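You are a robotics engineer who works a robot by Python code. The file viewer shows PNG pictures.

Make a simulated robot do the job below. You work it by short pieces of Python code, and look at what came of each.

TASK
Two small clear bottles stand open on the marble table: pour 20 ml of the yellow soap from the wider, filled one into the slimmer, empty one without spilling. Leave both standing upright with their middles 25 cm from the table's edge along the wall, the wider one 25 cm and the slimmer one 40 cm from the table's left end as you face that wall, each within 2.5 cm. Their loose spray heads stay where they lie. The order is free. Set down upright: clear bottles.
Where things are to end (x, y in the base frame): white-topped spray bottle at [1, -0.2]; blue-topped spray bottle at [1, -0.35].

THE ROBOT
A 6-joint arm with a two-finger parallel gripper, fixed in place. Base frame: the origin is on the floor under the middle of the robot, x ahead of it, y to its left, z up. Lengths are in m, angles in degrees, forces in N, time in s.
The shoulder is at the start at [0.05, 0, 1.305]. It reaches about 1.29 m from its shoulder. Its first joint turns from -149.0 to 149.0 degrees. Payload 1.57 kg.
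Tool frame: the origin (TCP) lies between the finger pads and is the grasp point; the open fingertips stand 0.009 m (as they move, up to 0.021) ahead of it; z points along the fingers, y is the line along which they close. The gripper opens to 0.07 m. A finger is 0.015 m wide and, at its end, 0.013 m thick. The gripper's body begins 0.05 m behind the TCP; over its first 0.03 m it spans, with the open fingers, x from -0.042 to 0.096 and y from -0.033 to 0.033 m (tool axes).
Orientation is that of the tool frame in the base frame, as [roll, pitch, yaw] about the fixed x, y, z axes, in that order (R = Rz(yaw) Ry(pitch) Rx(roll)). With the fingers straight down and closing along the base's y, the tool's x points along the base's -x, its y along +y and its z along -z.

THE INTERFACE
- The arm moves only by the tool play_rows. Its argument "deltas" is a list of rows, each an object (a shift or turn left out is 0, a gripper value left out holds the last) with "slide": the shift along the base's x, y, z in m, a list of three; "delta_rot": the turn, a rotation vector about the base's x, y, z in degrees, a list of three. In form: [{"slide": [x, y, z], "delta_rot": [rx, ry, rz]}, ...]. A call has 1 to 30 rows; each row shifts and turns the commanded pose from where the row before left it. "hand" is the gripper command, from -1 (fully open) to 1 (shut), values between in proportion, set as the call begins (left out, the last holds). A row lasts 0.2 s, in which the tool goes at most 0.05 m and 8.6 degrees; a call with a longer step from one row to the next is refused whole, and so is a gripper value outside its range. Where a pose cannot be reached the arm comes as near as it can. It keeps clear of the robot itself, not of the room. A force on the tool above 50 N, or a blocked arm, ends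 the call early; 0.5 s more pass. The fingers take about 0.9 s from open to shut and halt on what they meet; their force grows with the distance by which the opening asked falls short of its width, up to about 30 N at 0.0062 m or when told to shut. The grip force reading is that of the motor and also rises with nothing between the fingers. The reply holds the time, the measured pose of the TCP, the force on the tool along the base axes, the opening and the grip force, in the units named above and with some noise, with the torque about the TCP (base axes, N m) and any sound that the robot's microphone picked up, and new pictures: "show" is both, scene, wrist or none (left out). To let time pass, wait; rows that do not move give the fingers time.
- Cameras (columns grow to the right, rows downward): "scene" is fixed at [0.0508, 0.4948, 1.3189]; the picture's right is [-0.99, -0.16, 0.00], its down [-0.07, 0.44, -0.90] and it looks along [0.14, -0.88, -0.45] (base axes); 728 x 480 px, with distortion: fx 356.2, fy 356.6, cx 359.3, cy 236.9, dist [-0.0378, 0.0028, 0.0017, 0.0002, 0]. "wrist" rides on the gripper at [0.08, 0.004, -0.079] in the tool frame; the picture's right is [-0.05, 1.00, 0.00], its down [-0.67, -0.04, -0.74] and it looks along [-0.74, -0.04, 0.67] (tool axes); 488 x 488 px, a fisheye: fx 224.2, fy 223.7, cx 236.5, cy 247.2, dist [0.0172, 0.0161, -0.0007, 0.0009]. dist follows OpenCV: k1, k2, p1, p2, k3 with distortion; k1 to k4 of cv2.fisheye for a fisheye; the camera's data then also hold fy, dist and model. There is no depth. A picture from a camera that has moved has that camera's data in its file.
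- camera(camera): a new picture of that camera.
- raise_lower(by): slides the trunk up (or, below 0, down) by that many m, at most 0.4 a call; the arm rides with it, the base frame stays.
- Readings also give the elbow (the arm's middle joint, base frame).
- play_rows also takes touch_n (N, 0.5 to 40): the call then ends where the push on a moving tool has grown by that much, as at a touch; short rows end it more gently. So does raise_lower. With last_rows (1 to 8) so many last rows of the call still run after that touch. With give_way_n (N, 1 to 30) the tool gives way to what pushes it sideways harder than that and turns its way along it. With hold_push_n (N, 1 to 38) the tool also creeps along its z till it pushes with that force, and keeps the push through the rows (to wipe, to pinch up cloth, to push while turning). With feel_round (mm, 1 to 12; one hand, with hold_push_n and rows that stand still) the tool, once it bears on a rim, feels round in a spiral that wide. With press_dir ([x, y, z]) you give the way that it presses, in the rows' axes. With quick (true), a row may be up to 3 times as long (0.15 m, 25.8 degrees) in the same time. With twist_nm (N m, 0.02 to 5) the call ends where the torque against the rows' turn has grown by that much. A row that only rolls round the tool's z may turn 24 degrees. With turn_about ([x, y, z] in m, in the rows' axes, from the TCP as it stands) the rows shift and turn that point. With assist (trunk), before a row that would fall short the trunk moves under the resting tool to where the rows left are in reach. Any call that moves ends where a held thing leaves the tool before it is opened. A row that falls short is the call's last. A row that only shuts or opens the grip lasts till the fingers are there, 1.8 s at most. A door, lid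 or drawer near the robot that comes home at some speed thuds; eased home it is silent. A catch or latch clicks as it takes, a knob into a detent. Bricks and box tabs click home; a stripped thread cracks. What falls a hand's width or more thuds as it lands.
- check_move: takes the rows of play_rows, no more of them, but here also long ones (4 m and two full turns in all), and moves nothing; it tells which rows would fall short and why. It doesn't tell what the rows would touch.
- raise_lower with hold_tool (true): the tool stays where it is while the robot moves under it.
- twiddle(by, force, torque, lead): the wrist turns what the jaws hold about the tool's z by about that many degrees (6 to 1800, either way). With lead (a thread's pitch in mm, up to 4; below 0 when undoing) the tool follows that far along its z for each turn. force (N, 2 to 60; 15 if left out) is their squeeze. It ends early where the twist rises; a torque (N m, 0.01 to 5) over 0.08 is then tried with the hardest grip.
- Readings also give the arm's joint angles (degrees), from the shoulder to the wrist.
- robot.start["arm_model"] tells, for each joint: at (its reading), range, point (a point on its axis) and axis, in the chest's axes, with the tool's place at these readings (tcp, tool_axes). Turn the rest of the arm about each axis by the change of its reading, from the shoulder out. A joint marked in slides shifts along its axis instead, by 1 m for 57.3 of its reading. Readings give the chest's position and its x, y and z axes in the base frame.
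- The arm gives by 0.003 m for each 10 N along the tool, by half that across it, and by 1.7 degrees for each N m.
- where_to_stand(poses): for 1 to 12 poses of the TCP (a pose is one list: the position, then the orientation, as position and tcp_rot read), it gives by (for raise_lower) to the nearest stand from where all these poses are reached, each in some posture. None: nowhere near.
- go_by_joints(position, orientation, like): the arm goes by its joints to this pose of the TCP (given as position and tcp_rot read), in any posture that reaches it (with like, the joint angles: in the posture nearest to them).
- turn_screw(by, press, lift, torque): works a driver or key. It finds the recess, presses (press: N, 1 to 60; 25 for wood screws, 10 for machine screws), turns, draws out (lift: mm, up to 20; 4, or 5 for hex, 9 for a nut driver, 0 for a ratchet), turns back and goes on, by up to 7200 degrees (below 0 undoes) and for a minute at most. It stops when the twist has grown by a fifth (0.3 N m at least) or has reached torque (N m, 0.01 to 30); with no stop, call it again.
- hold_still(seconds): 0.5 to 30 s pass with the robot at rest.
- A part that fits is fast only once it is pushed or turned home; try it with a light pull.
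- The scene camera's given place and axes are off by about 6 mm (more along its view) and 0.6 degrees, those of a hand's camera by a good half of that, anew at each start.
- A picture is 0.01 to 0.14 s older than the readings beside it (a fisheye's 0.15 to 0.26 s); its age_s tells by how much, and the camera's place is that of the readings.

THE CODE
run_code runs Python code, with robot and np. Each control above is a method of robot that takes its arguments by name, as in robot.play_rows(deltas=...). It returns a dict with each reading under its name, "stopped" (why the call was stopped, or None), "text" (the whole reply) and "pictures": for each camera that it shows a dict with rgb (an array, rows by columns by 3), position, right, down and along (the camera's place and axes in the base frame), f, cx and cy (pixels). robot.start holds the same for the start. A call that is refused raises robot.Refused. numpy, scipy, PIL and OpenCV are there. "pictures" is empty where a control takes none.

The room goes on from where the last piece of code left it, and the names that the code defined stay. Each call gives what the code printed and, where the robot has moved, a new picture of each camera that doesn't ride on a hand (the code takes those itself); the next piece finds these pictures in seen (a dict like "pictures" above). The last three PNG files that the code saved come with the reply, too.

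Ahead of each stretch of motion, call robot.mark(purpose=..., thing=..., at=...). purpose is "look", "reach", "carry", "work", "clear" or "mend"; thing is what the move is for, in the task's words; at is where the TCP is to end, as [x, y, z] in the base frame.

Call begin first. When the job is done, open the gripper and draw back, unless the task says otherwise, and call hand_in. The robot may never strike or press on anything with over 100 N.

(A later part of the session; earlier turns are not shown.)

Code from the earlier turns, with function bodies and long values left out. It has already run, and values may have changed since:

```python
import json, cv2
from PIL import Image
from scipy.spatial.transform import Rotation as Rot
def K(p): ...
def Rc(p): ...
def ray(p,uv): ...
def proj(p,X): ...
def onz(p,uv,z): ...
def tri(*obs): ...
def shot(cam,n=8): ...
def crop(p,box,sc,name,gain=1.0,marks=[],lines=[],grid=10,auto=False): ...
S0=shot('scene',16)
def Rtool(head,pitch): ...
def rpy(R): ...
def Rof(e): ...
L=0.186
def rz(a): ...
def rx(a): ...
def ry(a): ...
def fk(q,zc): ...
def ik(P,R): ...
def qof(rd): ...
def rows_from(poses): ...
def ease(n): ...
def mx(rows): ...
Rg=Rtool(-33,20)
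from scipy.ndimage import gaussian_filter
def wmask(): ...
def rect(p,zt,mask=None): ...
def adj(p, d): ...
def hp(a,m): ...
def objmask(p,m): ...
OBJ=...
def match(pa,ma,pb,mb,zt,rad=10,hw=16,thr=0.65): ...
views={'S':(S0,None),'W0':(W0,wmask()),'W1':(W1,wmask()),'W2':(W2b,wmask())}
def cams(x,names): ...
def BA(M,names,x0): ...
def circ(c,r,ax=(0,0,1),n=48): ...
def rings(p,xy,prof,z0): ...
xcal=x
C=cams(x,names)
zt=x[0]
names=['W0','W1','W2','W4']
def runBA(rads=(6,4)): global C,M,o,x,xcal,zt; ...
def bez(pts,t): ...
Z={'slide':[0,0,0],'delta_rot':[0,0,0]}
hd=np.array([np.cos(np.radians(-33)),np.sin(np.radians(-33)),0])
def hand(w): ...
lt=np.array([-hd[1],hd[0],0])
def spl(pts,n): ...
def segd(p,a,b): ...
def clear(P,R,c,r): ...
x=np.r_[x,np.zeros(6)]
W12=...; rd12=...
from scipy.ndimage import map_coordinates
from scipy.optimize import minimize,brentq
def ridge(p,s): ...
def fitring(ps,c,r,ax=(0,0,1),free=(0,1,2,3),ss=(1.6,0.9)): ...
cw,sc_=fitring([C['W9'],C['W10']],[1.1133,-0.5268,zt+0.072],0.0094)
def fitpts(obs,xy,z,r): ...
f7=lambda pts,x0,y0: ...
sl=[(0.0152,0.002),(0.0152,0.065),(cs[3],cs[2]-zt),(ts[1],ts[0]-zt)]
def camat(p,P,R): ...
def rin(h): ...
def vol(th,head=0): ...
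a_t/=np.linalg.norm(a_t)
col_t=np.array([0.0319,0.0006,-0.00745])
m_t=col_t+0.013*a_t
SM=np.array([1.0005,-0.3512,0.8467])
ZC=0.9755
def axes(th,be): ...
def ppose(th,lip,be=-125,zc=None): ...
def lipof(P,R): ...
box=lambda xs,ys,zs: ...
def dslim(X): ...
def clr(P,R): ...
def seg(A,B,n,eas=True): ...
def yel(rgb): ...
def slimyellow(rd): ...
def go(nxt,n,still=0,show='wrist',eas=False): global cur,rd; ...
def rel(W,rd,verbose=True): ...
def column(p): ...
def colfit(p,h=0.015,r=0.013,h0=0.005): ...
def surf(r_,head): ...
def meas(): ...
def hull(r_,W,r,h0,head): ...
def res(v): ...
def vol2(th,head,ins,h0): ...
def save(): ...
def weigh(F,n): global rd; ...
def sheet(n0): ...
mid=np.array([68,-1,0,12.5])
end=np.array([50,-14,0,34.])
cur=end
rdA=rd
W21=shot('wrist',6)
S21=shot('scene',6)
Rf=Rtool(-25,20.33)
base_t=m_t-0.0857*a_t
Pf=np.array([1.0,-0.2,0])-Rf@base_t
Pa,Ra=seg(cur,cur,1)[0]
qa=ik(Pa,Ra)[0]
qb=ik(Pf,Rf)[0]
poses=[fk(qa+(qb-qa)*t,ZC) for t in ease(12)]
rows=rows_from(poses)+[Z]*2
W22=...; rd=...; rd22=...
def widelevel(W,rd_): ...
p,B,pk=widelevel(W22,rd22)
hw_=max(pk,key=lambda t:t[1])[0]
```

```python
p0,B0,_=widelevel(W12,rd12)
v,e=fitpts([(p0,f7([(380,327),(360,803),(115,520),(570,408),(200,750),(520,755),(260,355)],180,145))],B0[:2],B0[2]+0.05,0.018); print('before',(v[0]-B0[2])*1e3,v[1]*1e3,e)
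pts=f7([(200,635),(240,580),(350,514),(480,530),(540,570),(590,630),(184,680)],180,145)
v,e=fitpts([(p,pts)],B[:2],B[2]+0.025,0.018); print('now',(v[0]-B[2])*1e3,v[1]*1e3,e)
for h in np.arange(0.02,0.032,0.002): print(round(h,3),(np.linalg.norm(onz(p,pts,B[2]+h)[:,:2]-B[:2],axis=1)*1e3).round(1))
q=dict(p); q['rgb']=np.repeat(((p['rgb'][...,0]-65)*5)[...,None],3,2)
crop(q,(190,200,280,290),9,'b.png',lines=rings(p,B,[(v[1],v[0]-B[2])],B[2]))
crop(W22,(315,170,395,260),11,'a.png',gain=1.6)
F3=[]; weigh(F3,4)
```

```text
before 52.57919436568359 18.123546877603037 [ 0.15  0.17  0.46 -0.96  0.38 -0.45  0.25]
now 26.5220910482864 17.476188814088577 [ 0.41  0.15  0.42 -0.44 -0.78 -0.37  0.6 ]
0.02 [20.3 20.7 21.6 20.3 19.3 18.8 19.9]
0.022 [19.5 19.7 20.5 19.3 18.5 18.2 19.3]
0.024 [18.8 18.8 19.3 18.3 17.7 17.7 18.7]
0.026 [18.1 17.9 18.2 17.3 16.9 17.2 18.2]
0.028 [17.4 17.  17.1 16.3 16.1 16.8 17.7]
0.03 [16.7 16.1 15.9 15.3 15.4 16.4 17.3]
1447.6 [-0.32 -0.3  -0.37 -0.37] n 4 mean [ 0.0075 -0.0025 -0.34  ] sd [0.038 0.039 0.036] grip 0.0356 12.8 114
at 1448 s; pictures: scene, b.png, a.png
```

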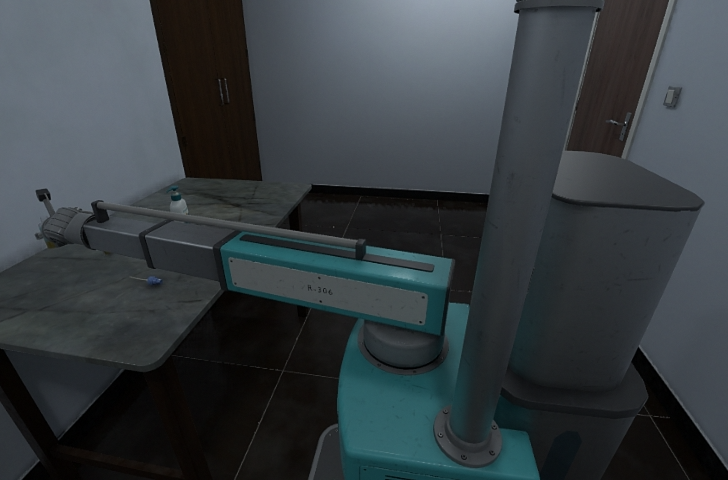

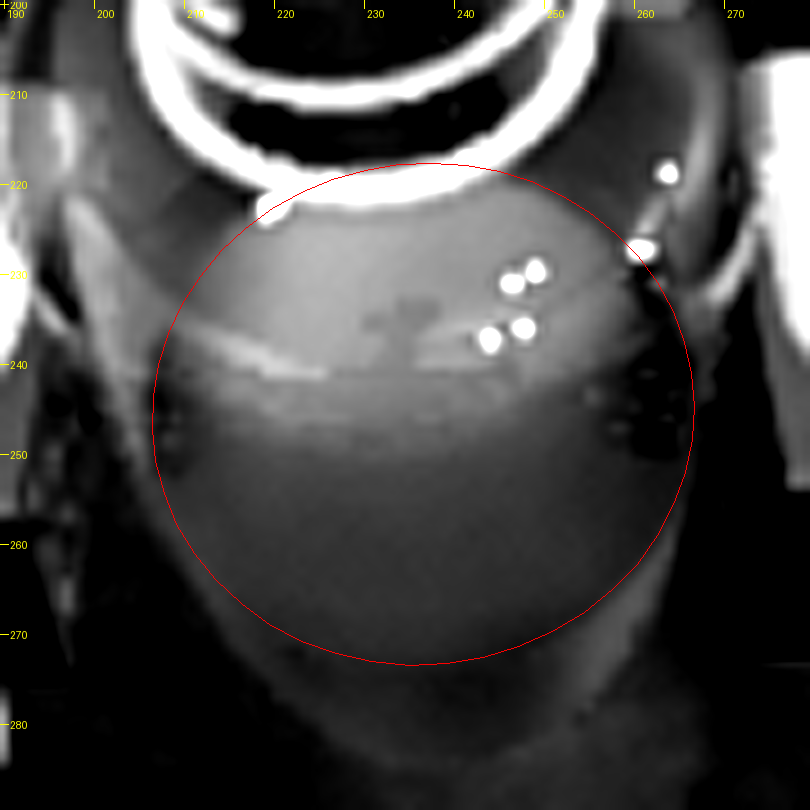

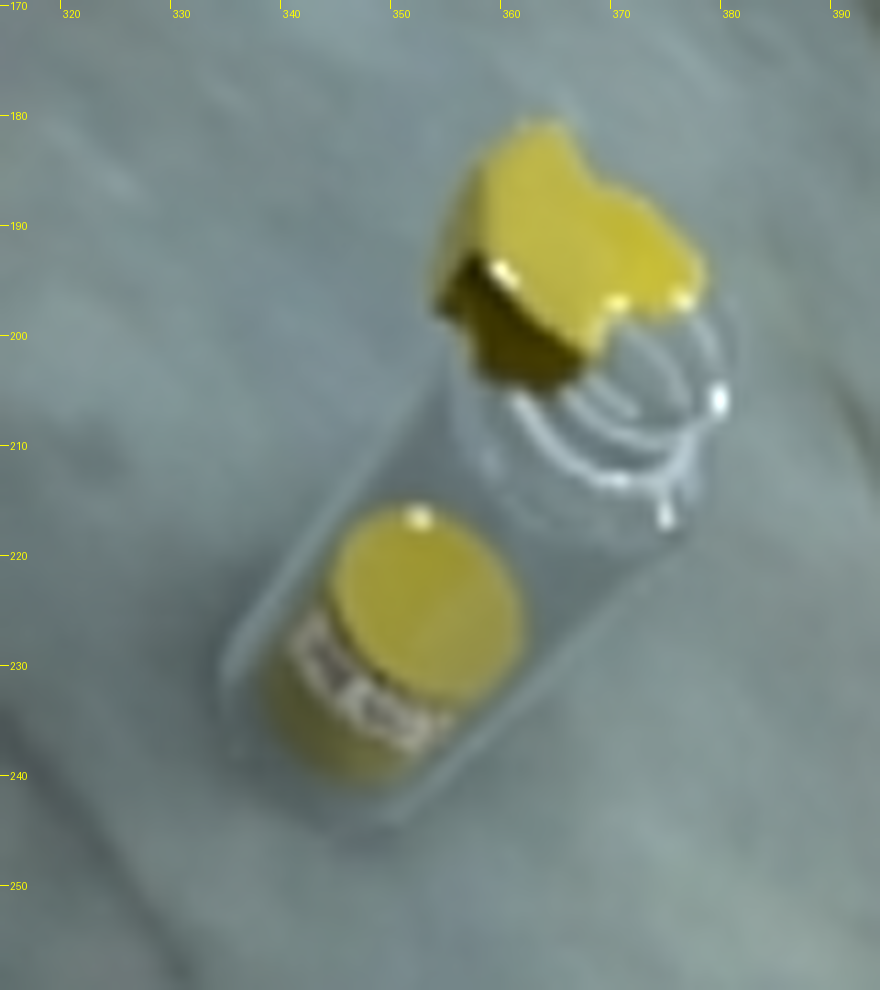

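```python
robot.mark(purpose='carry',thing='wider clear bottle with yellow soap',at=[float(Pf[0]),float(Pf[1]),0.801])
rd=robot.raise_lower(by=-0.1105,touch_n=2.5); print(rd['text'])
rd=robot.hold_still(seconds=1.5); print(rd['text']); rd23=rd
W23=shot('wrist',8); S23=shot('scene',12)
crop(W23,(0,0,488,488),2,'a.png',gain=1.4,grid=50)
ps=adj(S23,xcal[1:7]); crop(ps,(40,205,135,295),11,'c.png',gain=2.2,grid=5)
```

```text
t: 1455.2
position: [0.9972, -0.1963, 0.8019]
tcp_rot: [-179.4, -70.2, -25.3]
wrist_force: [-0.7, -1.5, 3.1]
moment: [-0.05, -0.01, -0.01]
gripper_width: 0.0356
finger_force: 12.9
joint angles: [9.0, 0.0, 9.3, 8.9, -36.8, -25.3, -140.2]
elbow: [0.7396, -0.1092, 0.865]
trunk travel left (down, up): [-0.362, 0.608]
chest position: [0.0005, 0.0, 0.8654]
chest axes: [[1.0, 0.0, 0.0001], [0.0, 1.0, 0.0], [-0.0001, 0.0, 1.0]]
stopped: the force on the tool changed by as much as was asked; the commanded pose is now the measured one
t: 1456.7
position: [0.9972, -0.1963, 0.8019]
tcp_rot: [-179.4, -70.2, -25.3]
wrist_force: [0.4, -0.6, 2.6]
mean force: [-0.08, -0.32, 2.97]
moment: [-0.04, -0.07, 0.0]
gripper_width: 0.0356
finger_force: 12.7
joint angles: [9.0, 0.0, 9.3, 8.9, -36.8, -25.3, -140.2]
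elbow: [0.7396, -0.1092, 0.865]
trunk travel left (down, up): [-0.362, 0.608]
chest position: [0.0005, 0.0, 0.8654]
chest axes: [[1.0, 0.0, 0.0001], [0.0, 1.0, -0.0001], [-0.0001, 0.0001, 1.0]]
at 1457 s; pictures: scene, a.png, c.png
```

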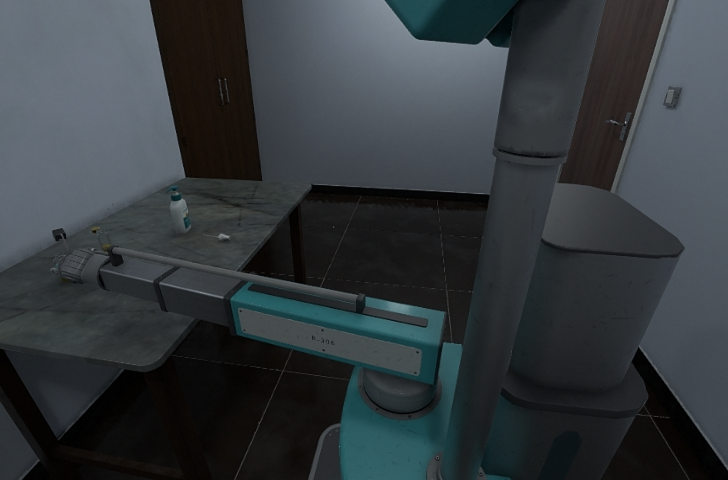

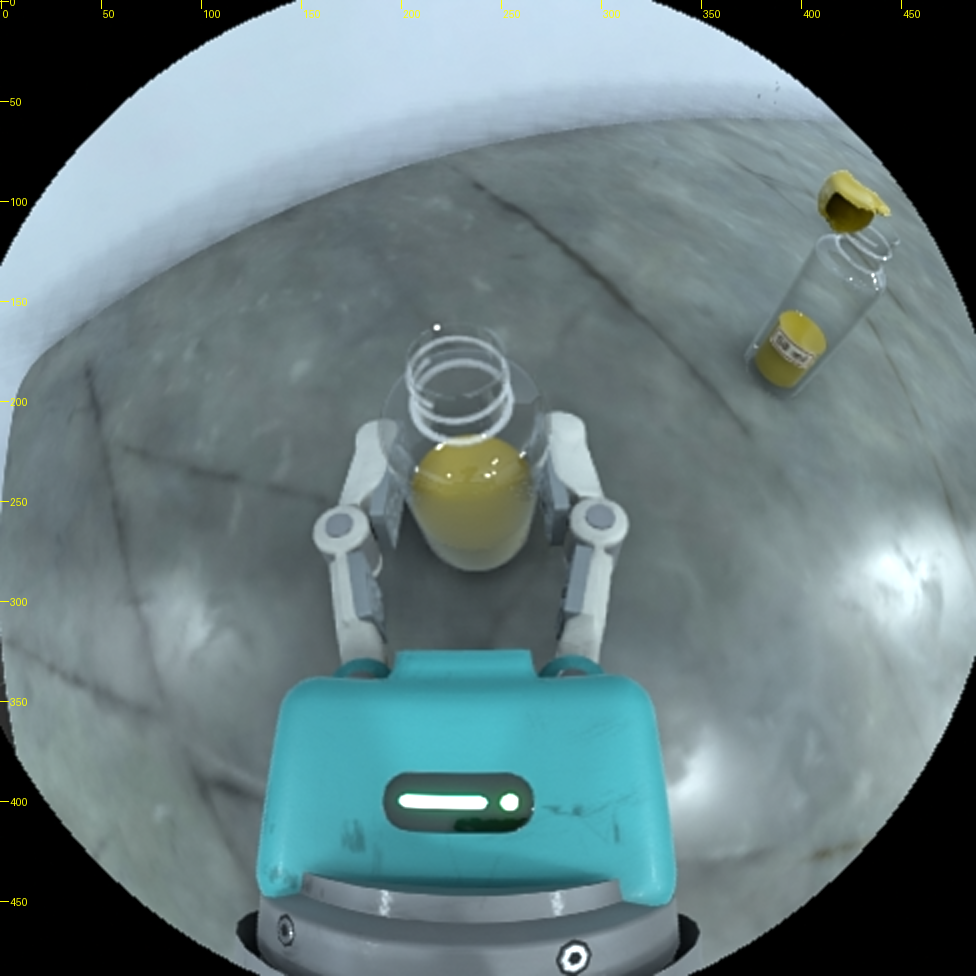

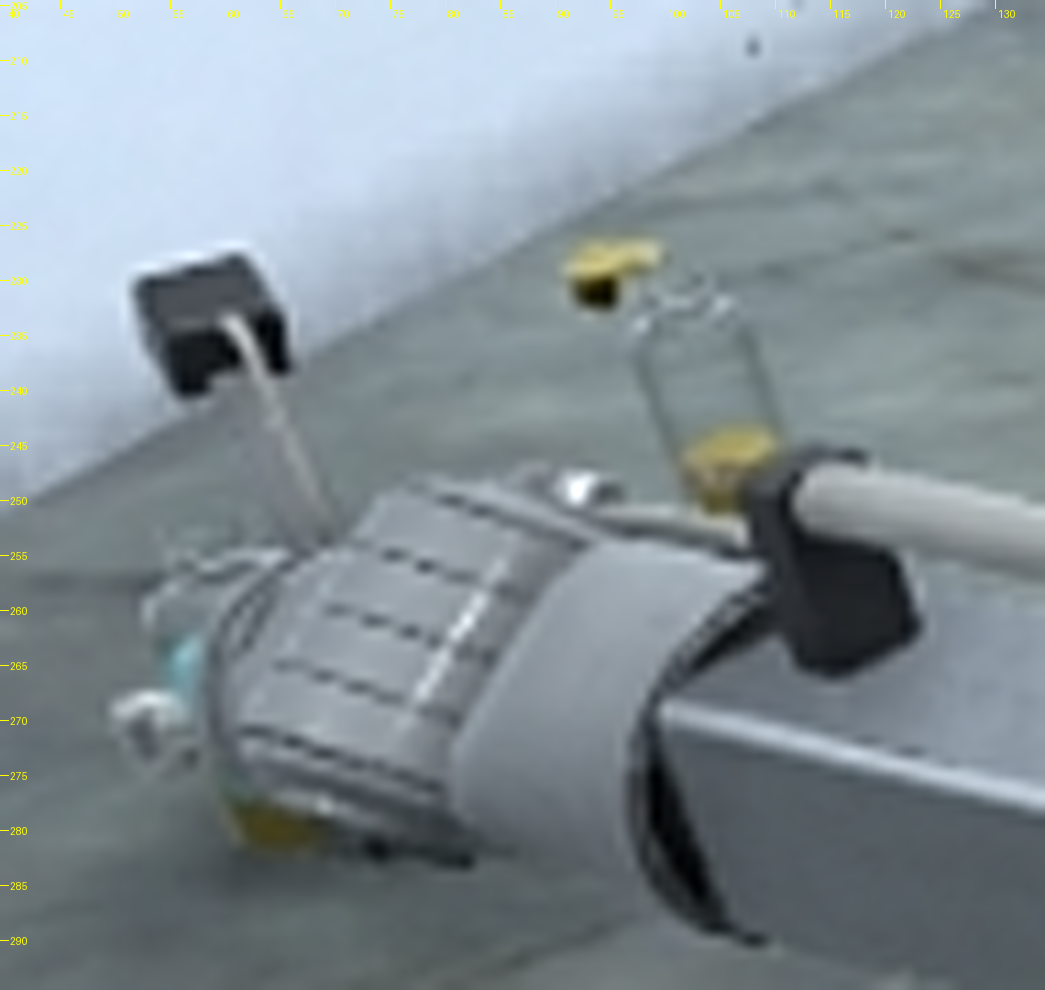

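```python
hf=np.array([np.cos(np.radians(-25)),np.sin(np.radians(-25)),0])
Pc=np.array([0.9967,-0.1970,0.802]); Rnow=Rof([-179.6,-70.1,-25.2])
robot.mark(purpose='clear',thing='wider clear bottle',at=(Pc-0.055*hf).tolist())
rd=robot.play_rows(deltas=[Z]*3,hand=-1); print(rd['text']); rd24=rd
W24=shot('wrist',12)
OBJ.append((1.0,-0.2,0.025,0.09)); OBJ[-2]=(1.003,-0.345,0.032,0.1)
views['W24']=(W24,wmask()); names.append('W24'); x=np.r_[x,np.zeros(6)]; zt_old=zt; runBA((5,))
cwp,s_=fitring([C['W24']],[1.0,-0.2,cw[2]+zt-zt_old],0.0095,free=(0,1),ss=(2.5,1.6,0.9)); print('wide placed',cwp,s_)
crop(C['W24'],(180,145,285,290),7,'a.png',auto=True,lines=rings(C['W24'],cwp,[(0.0095,0.0727),(0.01796,0.0265)],zt))
crop(C['W24'],(360,75,460,210),7,'b.png',auto=True,lines=rings(C['W24'],SM,sl,zt))
G3=np.array([0.9984,-0.3490,0.802])
way=[Pc,Pc-0.028*hf,Pc-0.058*hf+[-0.008,-0.022,0],np.array([0.928,-0.25,0.802]),G3-0.066*hd+0.014*lt,G3-0.032*hd,G3]
n=17; rv=Rot.from_matrix(Rg@Rnow.T).as_rotvec(); poses=[(P,Rot.from_rotvec(rv*t).as_matrix()@Rnow) for P,t in zip(spl(way,n),ease(n))]
for P,R in poses: print(P.round(3),round(clear(P,R,SM[:2],0.0155),3),round(clear(P,R,cwp[:2],0.0187),3))
rows=rows_from(poses)+[Z]*2; print(mx(rows),robot.check_move(deltas=rows)['text'])
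```

```text
t: 1458.0
position: [0.9973, -0.1963, 0.8017]
tcp_rot: [179.8, -69.6, -24.6]
wrist_force: [-0.2, 0.4, 0.3]
mean force: [-0.3, 0.25, 0.35]
moment: [0.01, 0.04, -0.01]
gripper_width: 0.0699
finger_force: 0.1
joint angles: [9.0, 0.0, 9.4, 8.9, -36.4, -25.7, -140.8]
elbow: [0.7388, -0.1087, 0.8656]
joints allow a turn about the tool's z of: [310.0, -30.0]
trunk travel left (down, up): [-0.362, 0.608]
chest position: [0.0003, -0.0006, 0.8665]
chest axes: [[1.0, 0.0, -0.0002], [0.0, 1.0, 0.0], [0.0002, 0.0, 1.0]]
601.8356968491009 0.7610072317877732
[[ 0.0021  0.0023  0.0012 -0.0043  0.0046 -0.0011]
 [ 0.0018 -0.003  -0.0006  0.0008 -0.0012 -0.0006]
 [-0.0001 -0.0003  0.0009 -0.0047  0.0007 -0.0011]
 [ 0.001   0.0024 -0.0009  0.0003 -0.0002  0.0014]
 [-0.0006 -0.0001 -0.0001  0.0005 -0.0011  0.001 ]
 [ 0.0001 -0.0007  0.0004 -0.0001  0.0001  0.0012]
 [ 0.0004  0.0011  0.0004 -0.0009  0.001  -0.0001]
 [-0.0007 -0.0014  0.0004  0.0001  0.0004  0.0001]
 [ 0.001  -0.0001 -0.0004  0.0037 -0.0006 -0.0021]
 [-0.0002 -0.0003 -0.0005  0.0013  0.0007 -0.    ]
 [-0.0009 -0.001  -0.0003 -0.     -0.0012 -0.0004]]
wide placed [ 0.99913104 -0.20048372  0.83375413  0.0095    ] 16.651873788165343
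[ 0.997 -0.197  0.802] 0.091 0.009
[ 0.99  -0.193  0.802] 0.097 0.009
[ 0.98  -0.188  0.802] 0.103 0.013
[ 0.968 -0.185  0.802] 0.11 0.021
[ 0.954 -0.186  0.802] 0.116 0.026
[ 0.939 -0.192  0.802] 0.117 0.029
[ 0.929 -0.205  0.802] 0.113 0.028
[ 0.925 -0.222  0.802] 0.103 0.024
[ 0.926 -0.242  0.802] 0.089 0.021
[ 0.931 -0.261  0.802] 0.075 0.023
[ 0.938 -0.278  0.802] 0.061 0.028
[ 0.947 -0.294  0.802] 0.049 0.034
[ 0.955 -0.309  0.802] 0.038 0.04
[ 0.963 -0.322  0.802] 0.03 0.047
[ 0.972 -0.332  0.802] 0.024 0.054
[ 0.982 -0.34   0.802] 0.018 0.059
[ 0.991 -0.345  0.802] 0.015 0.063
[ 0.998 -0.349  0.802] 0.014 0.066
(np.float64(0.020086146777324135), np.float64(0.6177954017614385)) every row is in reach
at 1458 s; pictures: scene, a.png, b.png
```

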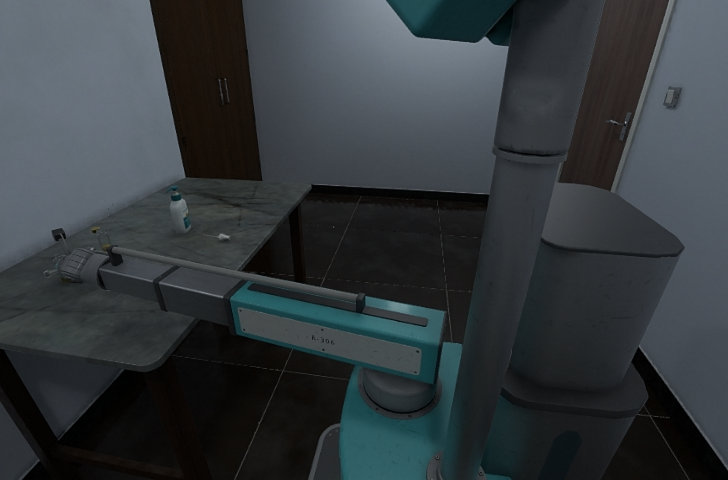

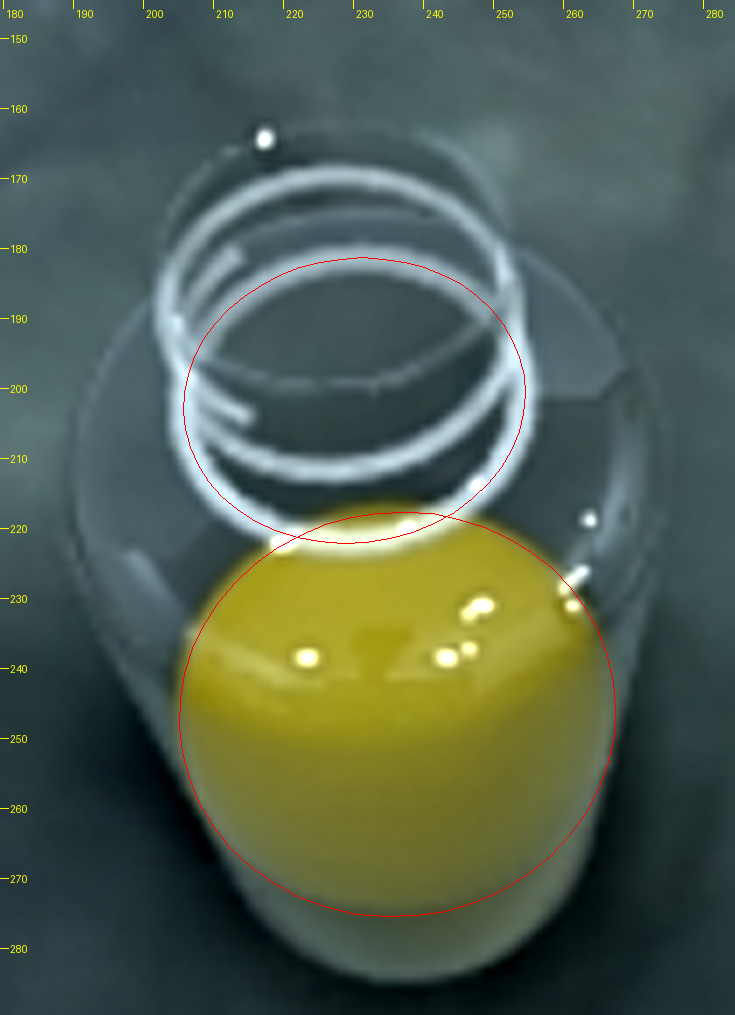

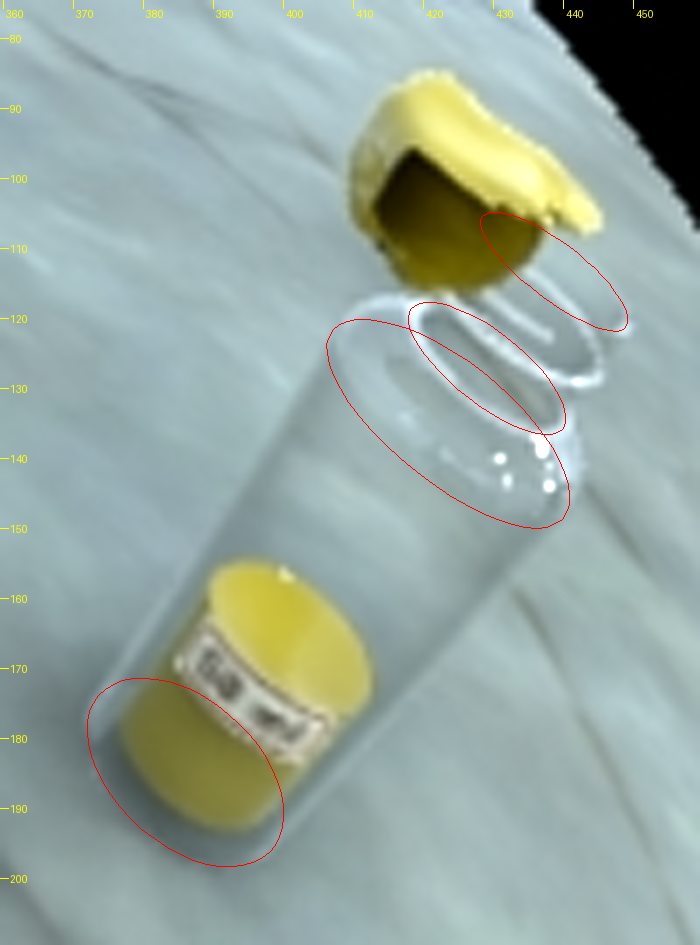

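```python
def unwrap(p,c,r=0.0154,a0=60,a1=200,h0=0,h1=0.05):
    an,h_=np.meshgrid(np.radians(np.linspace(a0,a1,600)),np.linspace(h1,h0,800))
    u=proj(p,np.c_[c[0]+r*np.cos(an.ravel()),c[1]+r*np.sin(an.ravel()),zt+h_.ravel()]).astype(np.float32)
    return np.clip(cv2.remap(p['rgb'].astype(np.float32),u[:,0].reshape(an.shape),u[:,1].reshape(an.shape),cv2.INTER_LANCZOS4)*2.6-80,0,255).astype(np.uint8)
Image.fromarray(unwrap(C['W24'],SM)).save('a.png')
robot.mark(purpose='mend',thing='slimmer clear bottle (check the amount of soap)',at=G3.tolist())
rd=robot.play_rows(deltas=rows); print(rd['text']); Pc=G3.copy(); rd25=rd
W25=shot('wrist',12)
crop(W25,(100,100,380,360),4,'b.png',gain=1.4,grid=20)
c3,s_=fitring([camat(W25,np.zeros(3),np.eye(3))],col_t,0.00955,ax=a_t,free=(0,1,2),ss=(2.5,1.6,0.9)); print(c3.round(4),s_)
```

```text
t: 1461.9
position: [0.9961, -0.3508, 0.8002]
tcp_rot: [-179.6, -69.5, -33.3]
wrist_force: [0.0, -0.8, 0.2]
mean force: [0.04, -0.07, -0.05]
moment: [0.04, 0.03, 0.0]
gripper_width: 0.0699
finger_force: 0.1
joint angles: [17.7, 0.0, 10.6, 10.1, -35.0, -25.4, -142.0]
elbow: [0.7557, -0.2254, 0.8666]
joints allow a turn about the tool's z of: [310.0, -30.0]
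trunk travel left (down, up): [-0.362, 0.608]
chest position: [0.0003, -0.0006, 0.8665]
chest axes: [[1.0, 0.0, -0.0002], [0.0, 1.0, 0.0], [0.0002, 0.0, 1.0]]
[ 0.0322 -0.0017 -0.0092  0.0096] 14.196551146169433
at 1462 s; pictures: scene, a.png, b.png
```

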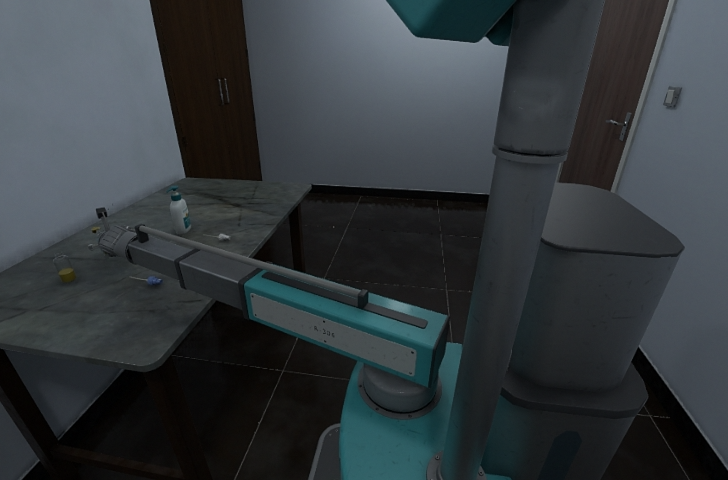

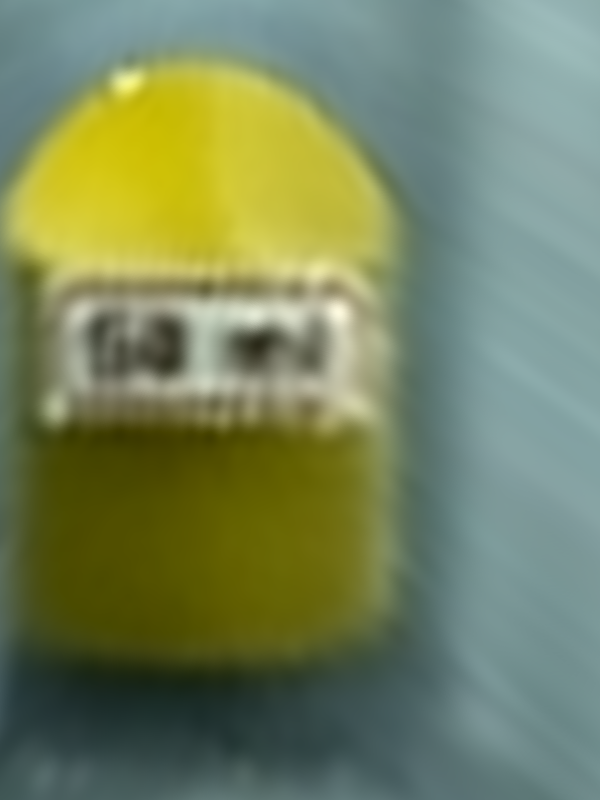

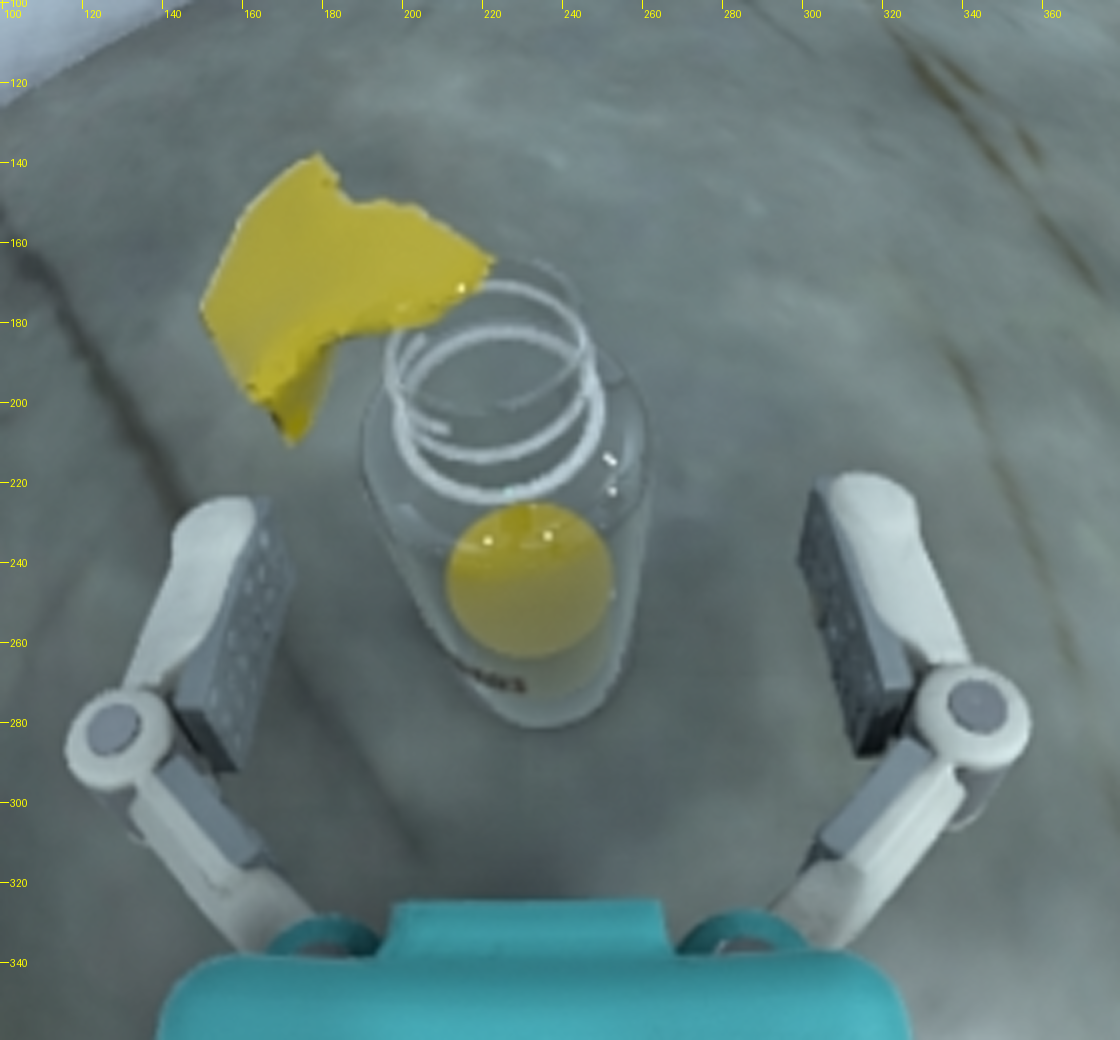

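```python
rd=robot.play_rows(deltas=[{'slide':(0.002*lt).tolist()}]+[Z]*2,hand=hand(0.0265)); print(rd['text']); Pc=Pc+0.002*lt; rd26=rd
if 0.027<rd['gripper_width']<0.032 and rd['finger_force']>8:
    robot.mark(purpose='mend',thing='slimmer clear bottle (check the amount of soap)',at=[0.998,-0.349,0.911])
    rd=robot.raise_lower(by=0.109); print(rd['text'])
    rd=robot.hold_still(seconds=1); rd27=rd
    W27=shot('wrist',12); S27=shot('scene',12)
    crop(W27,(0,0,488,488),2,'a.png',gain=1.4,grid=50)
    crop(W27,(180,145,285,330),6,'b.png',auto=True)
    crop(S27,(45,185,135,295),9,'c.png',gain=2.2,grid=5)
    F4=[]; weigh(F4,6)
```

```text
t: 1462.8
position: [0.9986, -0.3483, 0.8013]
tcp_rot: [-179.6, -69.5, -33.2]
wrist_force: [0.7, -0.2, 1.2]
mean force: [-0.01, -0.25, 0.04]
moment: [0.01, -0.05, -0.02]
gripper_width: 0.0301
finger_force: 10.2
joint angles: [17.5, 0.0, 10.6, 10.1, -35.5, -25.4, -141.6]
elbow: [0.7584, -0.223, 0.8678]
joints allow a turn about the tool's z of: [310.0, -30.0]
trunk travel left (down, up): [-0.362, 0.608]
chest position: [0.0003, -0.0006, 0.8666]
chest axes: [[1.0, 0.0, -0.0001], [0.0, 1.0, 0.0], [0.0001, 0.0, 1.0]]
t: 1464.6
position: [0.9997, -0.3476, 0.9114]
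tcp_rot: [-179.7, -69.6, -33.3]
wrist_force: [0.4, 0.7, -0.5]
moment: [0.0, 0.01, 0.0]
gripper_width: 0.0301
finger_force: 11.7
joint angles: [17.5, 0.0, 10.6, 10.2, -35.4, -25.5, -141.6]
elbow: [0.7572, -0.2247, 0.9762]
trunk travel left (down, up): [-0.471, 0.499]
chest position: [0.0003, -0.0005, 0.9765]
chest axes: [[1.0, 0.0, -0.0002], [0.0, 1.0, 0.0], [0.0002, 0.0, 1.0]]
1645.6 [-0.31 -0.34 -0.38 -0.38 -0.39 -0.39] n 6 mean [ 0.    -0.005 -0.365] sd [0.032 0.024 0.033] grip 0.0301 11.9 174
at 1646 s; pictures: scene, a.png, b.png, c.png
```

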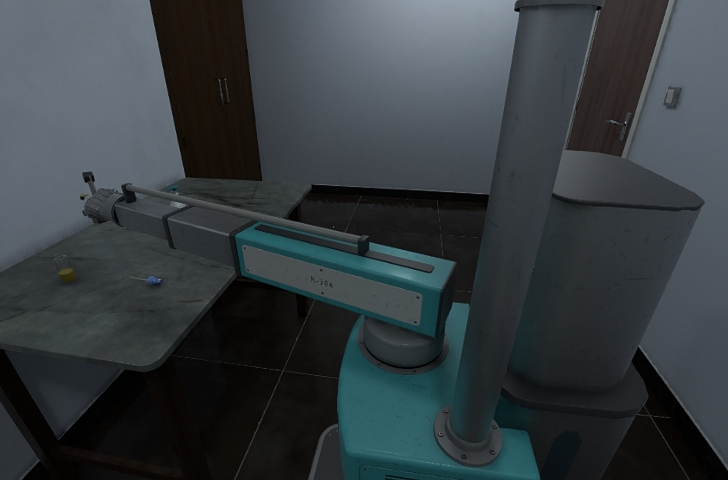

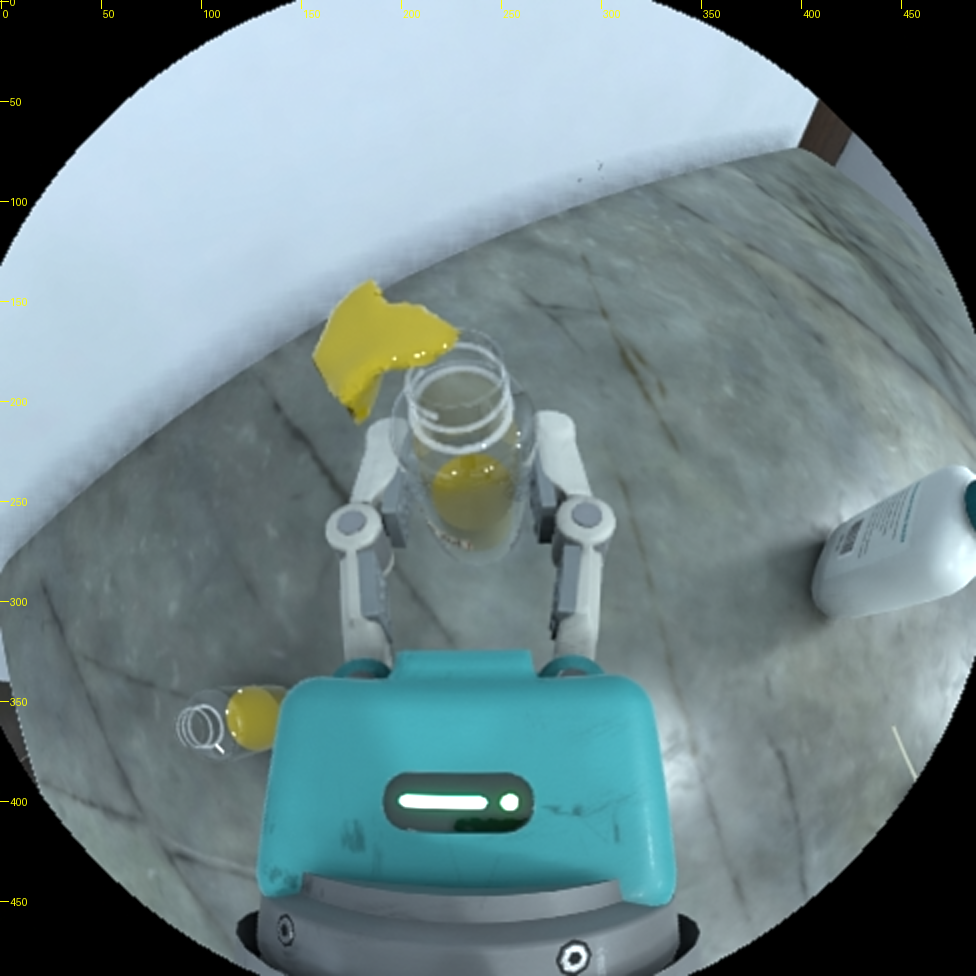

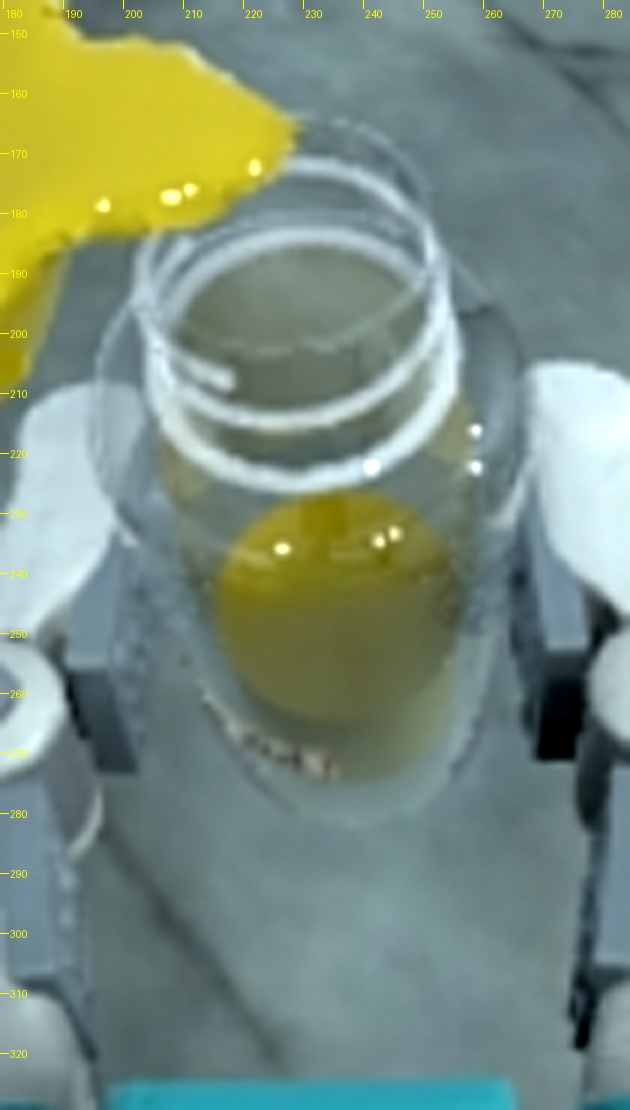

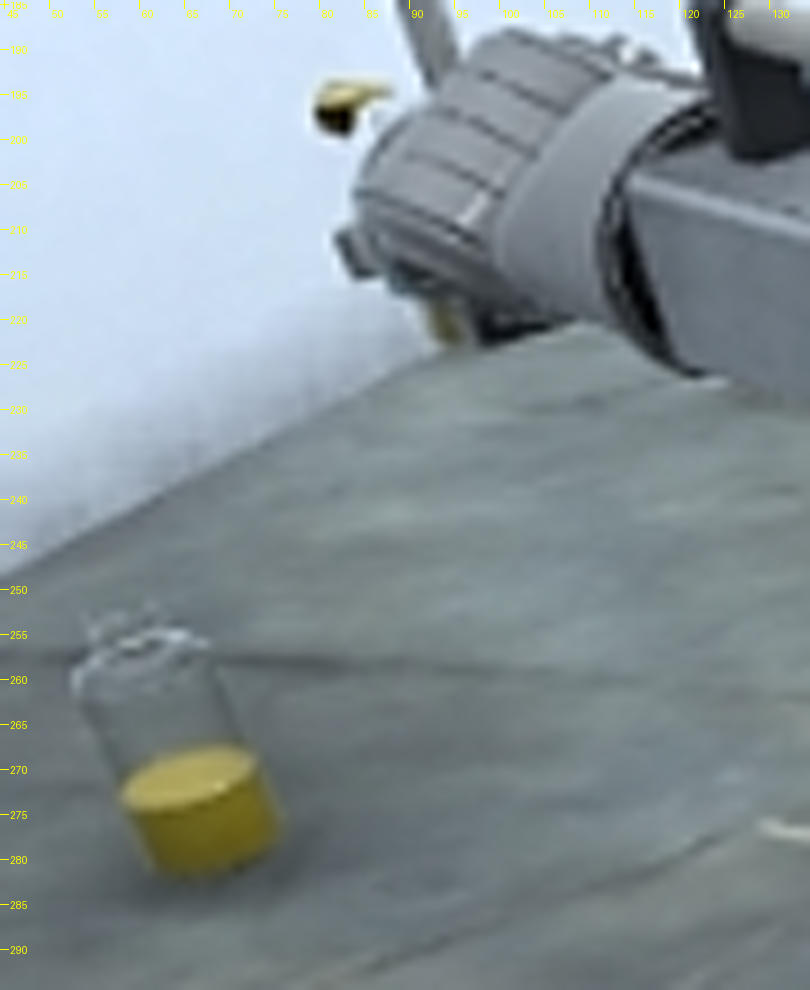

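```python
def edgefit(p,c,z0,h,r,angs,fixr=False,ch=None):
    Y=gaussian_filter(yel(p['rgb']) if ch is None else p['rgb'][...,ch],0.6); d=np.array(c[:2])-p['position'][:2]; a0=np.arctan2(d[1],d[0]); an=np.radians(angs)
    def sc(r,h):
        f=lambda rr:map_coordinates(Y,proj(p,np.c_[c[0]+rr*np.cos(a0+an),c[1]+rr*np.sin(a0+an),np.full(len(an),z0+h)])[:,::-1].T,order=1)
        return (f(r-0.0005)-f(r+0.0005)).mean()
    hs=np.arange(h-0.008,h+0.008,0.0001); v=[sc(r,k) for k in hs]; return round(hs[np.argmax(v)]*1e3,1),round(max(v),2)
an=np.r_[np.arange(-70,-28,2),np.arange(-8,9,2),np.arange(28,70,2)]
print('before',edgefit(C['W10'],cw,zt,0.053,0.0179,an,ch=0),edgefit(C['W9'],cw,zt,0.053,0.0179,np.arange(120,240,3),ch=0),edgefit(C['W9'],cw,zt,0.053,0.0179,an,ch=0))
print('now',edgefit(C['W24'],cwp,zt,0.027,0.0179,an,ch=0),edgefit(C['W24'],cwp,zt,0.027,0.0179,np.arange(130,230,3),ch=0))
ims=[]
for S_,c_,h_,box_ in [(S0,cw,0.0537,(100,203,130,235)),(S27,cwp,0.0275,(50,255,80,287))]:
    ps=adj(S_,xcal[1:7]); crop(ps,box_,22,'a.png',gain=2.2,grid=5,lines=rings(ps,c_,[(0.0179,h_),(0.0175,0.001)],zt)); ims.append(np.array(Image.open('a.png')))
Image.fromarray(np.hstack(ims)).save('a.png')
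def volg(th,head,R_,hb,h0=0.001):
    hh_=np.arange(h0,0.0856,0.0002); r=np.where(hh_<hb,R_,np.where(hh_<0.0715,0.007+(R_-0.007)*np.sqrt(np.clip(1-((hh_-hb)/(0.0715-hb))**2,0,1)),0.007))
    t=np.radians(th); lip=0.0856*np.cos(t)-0.007*np.sin(t)+head; d=np.clip((lip-hh_*np.cos(t))/np.sin(t)/r,-1,1)
    return (r*r*(np.pi-np.arccos(d)+d*np.sqrt(1-d*d))).sum()*0.0002*1e6
for th,V in [(76.0,53),(85.33,33.6),(88.73,26.7)]: print('wide',th,V,'head',brentq(lambda h:volg(th,h,0.0179,0.062)-V,-.01,.01))
for th in range(78,92): print(th,[round(volg(th,h,0.0147,0.065),1) for h in (0,0.0015,0.002,0.0025)])
c3,s_=fitring([camat(W27,np.zeros(3),np.eye(3))],col_t,0.00955,ax=a_t,free=(0,1,2),ss=(2.5,1.6,0.9)); print(c3.round(4),s_)
```

```text
before (np.float64(53.0), np.float64(12.4)) (np.float64(53.3), np.float64(13.94)) (np.float64(53.2), np.float64(12.39))
now (np.float64(27.8), np.float64(24.8)) (np.float64(28.5), np.float64(6.45))
wide 76.0 53 head 0.0023391617104962003
wide 85.33 33.6 head 0.0024237437763782723
wide 88.73 26.7 head 0.0026250778758468924
78 [np.float64(30.6), np.float64(33.7), np.float64(34.7), np.float64(35.6)]
79 [np.float64(28.9), np.float64(32.0), np.float64(33.1), np.float64(34.1)]
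80 [np.float64(27.2), np.float64(30.3), np.float64(31.4), np.float64(32.4)]
81 [np.float64(25.4), np.float64(28.6), np.float64(29.7), np.float64(30.7)]
82 [np.float64(23.6), np.float64(26.8), np.float64(27.9), np.float64(29.0)]
83 [np.float64(21.8), np.float64(25.0), np.float64(26.1), np.float64(27.2)]
84 [np.float64(20.0), np.float64(23.2), np.float64(24.3), np.float64(25.4)]
85 [np.float64(18.2), np.float64(21.4), np.float64(22.5), np.float64(23.6)]
86 [np.float64(16.4), np.float64(19.6), np.float64(20.7), np.float64(21.8)]
87 [np.float64(14.7), np.float64(17.8), np.float64(18.9), np.float64(20.0)]
88 [np.float64(13.0), np.float64(16.1), np.float64(17.1), np.float64(18.2)]
89 [np.float64(11.3), np.float64(14.3), np.float64(15.4), np.float64(16.4)]
90 [np.float64(9.7), np.float64(12.6), np.float64(13.7), np.float64(14.7)]
91 [np.float64(8.2), np.float64(11.0), np.float64(12.0), np.float64(13.0)]
[ 0.0314  0.0004 -0.0091  0.0096] 13.3926600384709
at 1646 s; pictures: a.png
```

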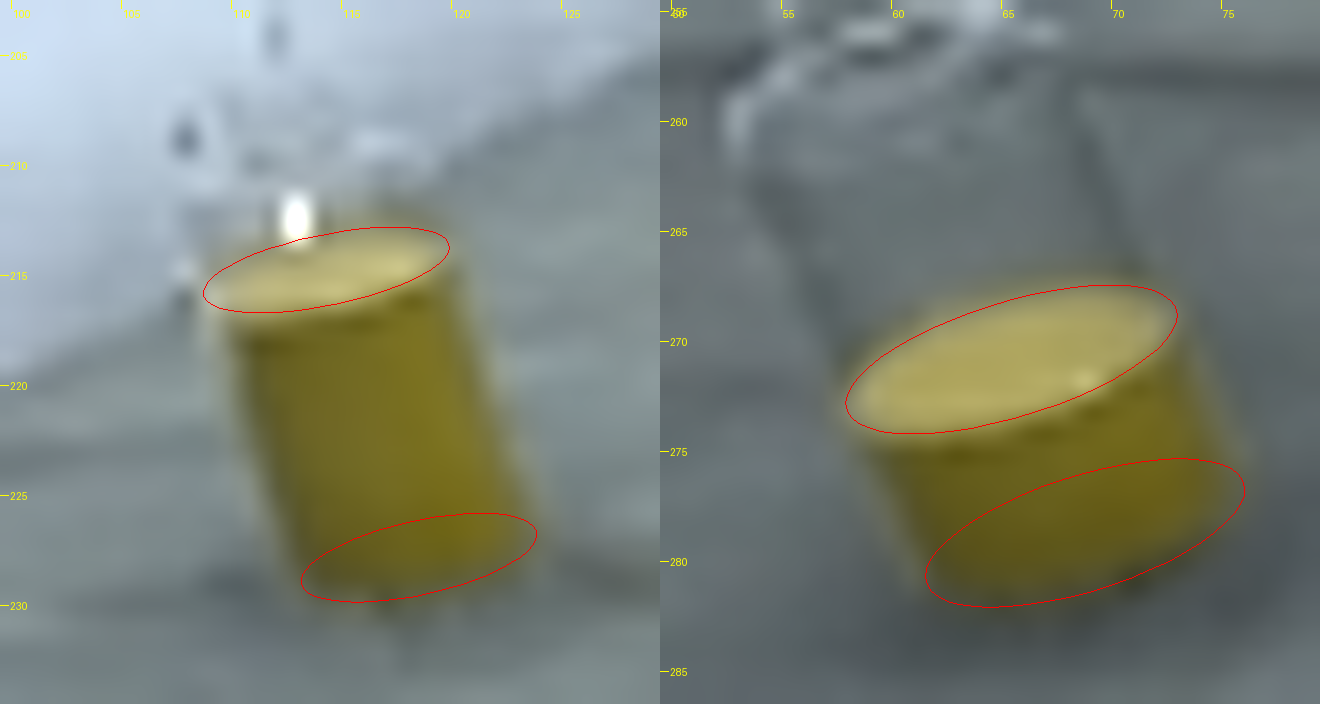

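```python
SM_slim=SM.copy(); SM=np.array([0.9993,-0.2000,0.8468]); BE=-117
al=np.radians(20.5); a_t=np.array([np.cos(al),0,-np.sin(al)]); col_t=c3[:3].copy(); m_t=col_t+0.0129*a_t; base_t=m_t-0.0855*a_t
n_t=np.cross(a_t,[0,1,0]); Bt=np.stack([a_t,[0,1,0],n_t],1)
ppose.__defaults__=(BE,None); U=axes(0,BE)[2]; Vv=np.array([-U[1],U[0],0])
prof=[(0.0155,h) for h in np.arange(0,0.066,0.004)]+[(0.0155,0.067),(0.0135,0.0705),(0.0102,0.073),(0.0097,0.077),(0.0097,0.082),(0.0086,0.0855)]
Bp=np.vstack([circ(m_t+(h-0.0855)*a_t,r,a_t,36) for r,h in prof])
def dslim(X):
    r=np.linalg.norm(X[:,:2]-SM[:2],axis=1); z=X[:,2]-SM[2]
    return np.minimum.reduce([np.hypot((r-a).clip(0),(z-b).clip(0)) for a,b in [(0.0086,0),(0.0101,-0.003),(0.015,-0.015),(0.0188,-0.018)]]).min()
for th,dz,du in [(70,0.02,-0.006),(79,0.009,0.0015),(84,0.007,0.0015),(87,0.0065,0.0015)]:
    P,R=ppose(th,SM+[0,0,dz]+du*U); print(th,P.round(4),ik(P,R)[0].round(2),clr(P,R))
Rn=Rof([-179.7,-69.6,-33.2]); P0=np.array([0.9990,-0.3483,ZC+L*Rn[2,2]]); qa=ik(P0,Rn)[0]; q_home=qa.copy()
cur=np.array([70,-6,0,20.]); Pp,Rp=seg(cur,cur,1)[0]; qb=ik(Pp,Rp)[0]
shape=lambda t:np.array([1-(1-t)**1.8,1-(1-t)**2,t**1.8,t**2.6,t**1.4])
poses=[fk(qa+(qb-qa)*shape(t),ZC) for t in ease(18)]
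for P,R in poses: print(P.round(3),round(lipof(P,R)[1],1),clr(P,R))
rows=rows_from(poses)+[Z]*2; print(mx(rows),robot.check_move(deltas=rows)['text'])
```

```text
70 [ 1.0212 -0.1531  0.8595] [  7.69   0.84 -10.57 -39.39 -86.14] (np.float64(0.0128), np.float64(0.0184))
79 [ 1.0182 -0.1593  0.8558] [ 9.330e+00  8.400e-01 -6.000e-02 -4.005e+01 -8.717e+01] (np.float64(0.0034), np.float64(0.0173))
84 [ 1.0182 -0.1594  0.8579] [ 10.04   0.84   5.7  -39.45 -88.1 ] (np.float64(0.0032), np.float64(0.0196))
87 [ 1.018  -0.1597  0.8598] [ 10.47   0.84   9.25 -39.06 -88.81] (np.float64(0.0034), np.float64(0.021))
[ 0.999 -0.348  0.911] 0.1 (np.float64(0.123), np.float64(0.093))
[ 1.002 -0.339  0.911] 0.6 (np.float64(0.1142), np.float64(0.0847))
[ 1.006 -0.328  0.91 ] 1.6 (np.float64(0.1035), np.float64(0.0749))
[ 1.01  -0.315  0.91 ] 3.2 (np.float64(0.0913), np.float64(0.0645))
[ 1.014 -0.3    0.91 ] 5.4 (np.float64(0.0784), np.float64(0.055))
[ 1.018 -0.285  0.909] 8.3 (np.float64(0.0651), np.float64(0.0487))
[ 1.022 -0.269  0.907] 11.9 (np.float64(0.051), np.float64(0.0468))
[ 1.026 -0.253  0.905] 16.1 (np.float64(0.0383), np.float64(0.0443))
[ 1.028 -0.238  0.903] 20.9 (np.float64(0.0283), np.float64(0.0398))
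[ 1.03  -0.224  0.9  ] 26.2 (np.float64(0.0219), np.float64(0.0356))
[ 1.031 -0.21   0.896] 31.8 (np.float64(0.0213), np.float64(0.032))
[ 1.032 -0.198  0.891] 37.6 (np.float64(0.0256), np.float64(0.0189))
[ 1.032 -0.188  0.887] 43.5 (np.float64(0.0287), np.float64(0.0118))
[ 1.031 -0.179  0.881] 49.1 (np.float64(0.0293), np.float64(0.0079))
[ 1.029 -0.171  0.876] 54.5 (np.float64(0.0273), np.float64(0.0076))
[ 1.027 -0.165  0.871] 59.3 (np.float64(0.0236), np.float64(0.0109))
[ 1.025 -0.16   0.867] 63.6 (np.float64(0.0188), np.float64(0.0118))
[ 1.023 -0.156  0.863] 67.1 (np.float64(0.0147), np.float64(0.0145))
[ 1.021 -0.153  0.859] 70.0 (np.float64(0.0128), np.float64(0.0184))
(np.float64(0.01632379592365167), np.float64(6.416205925934492)) every row is in reach
at 1646 s; pictures: scene
```

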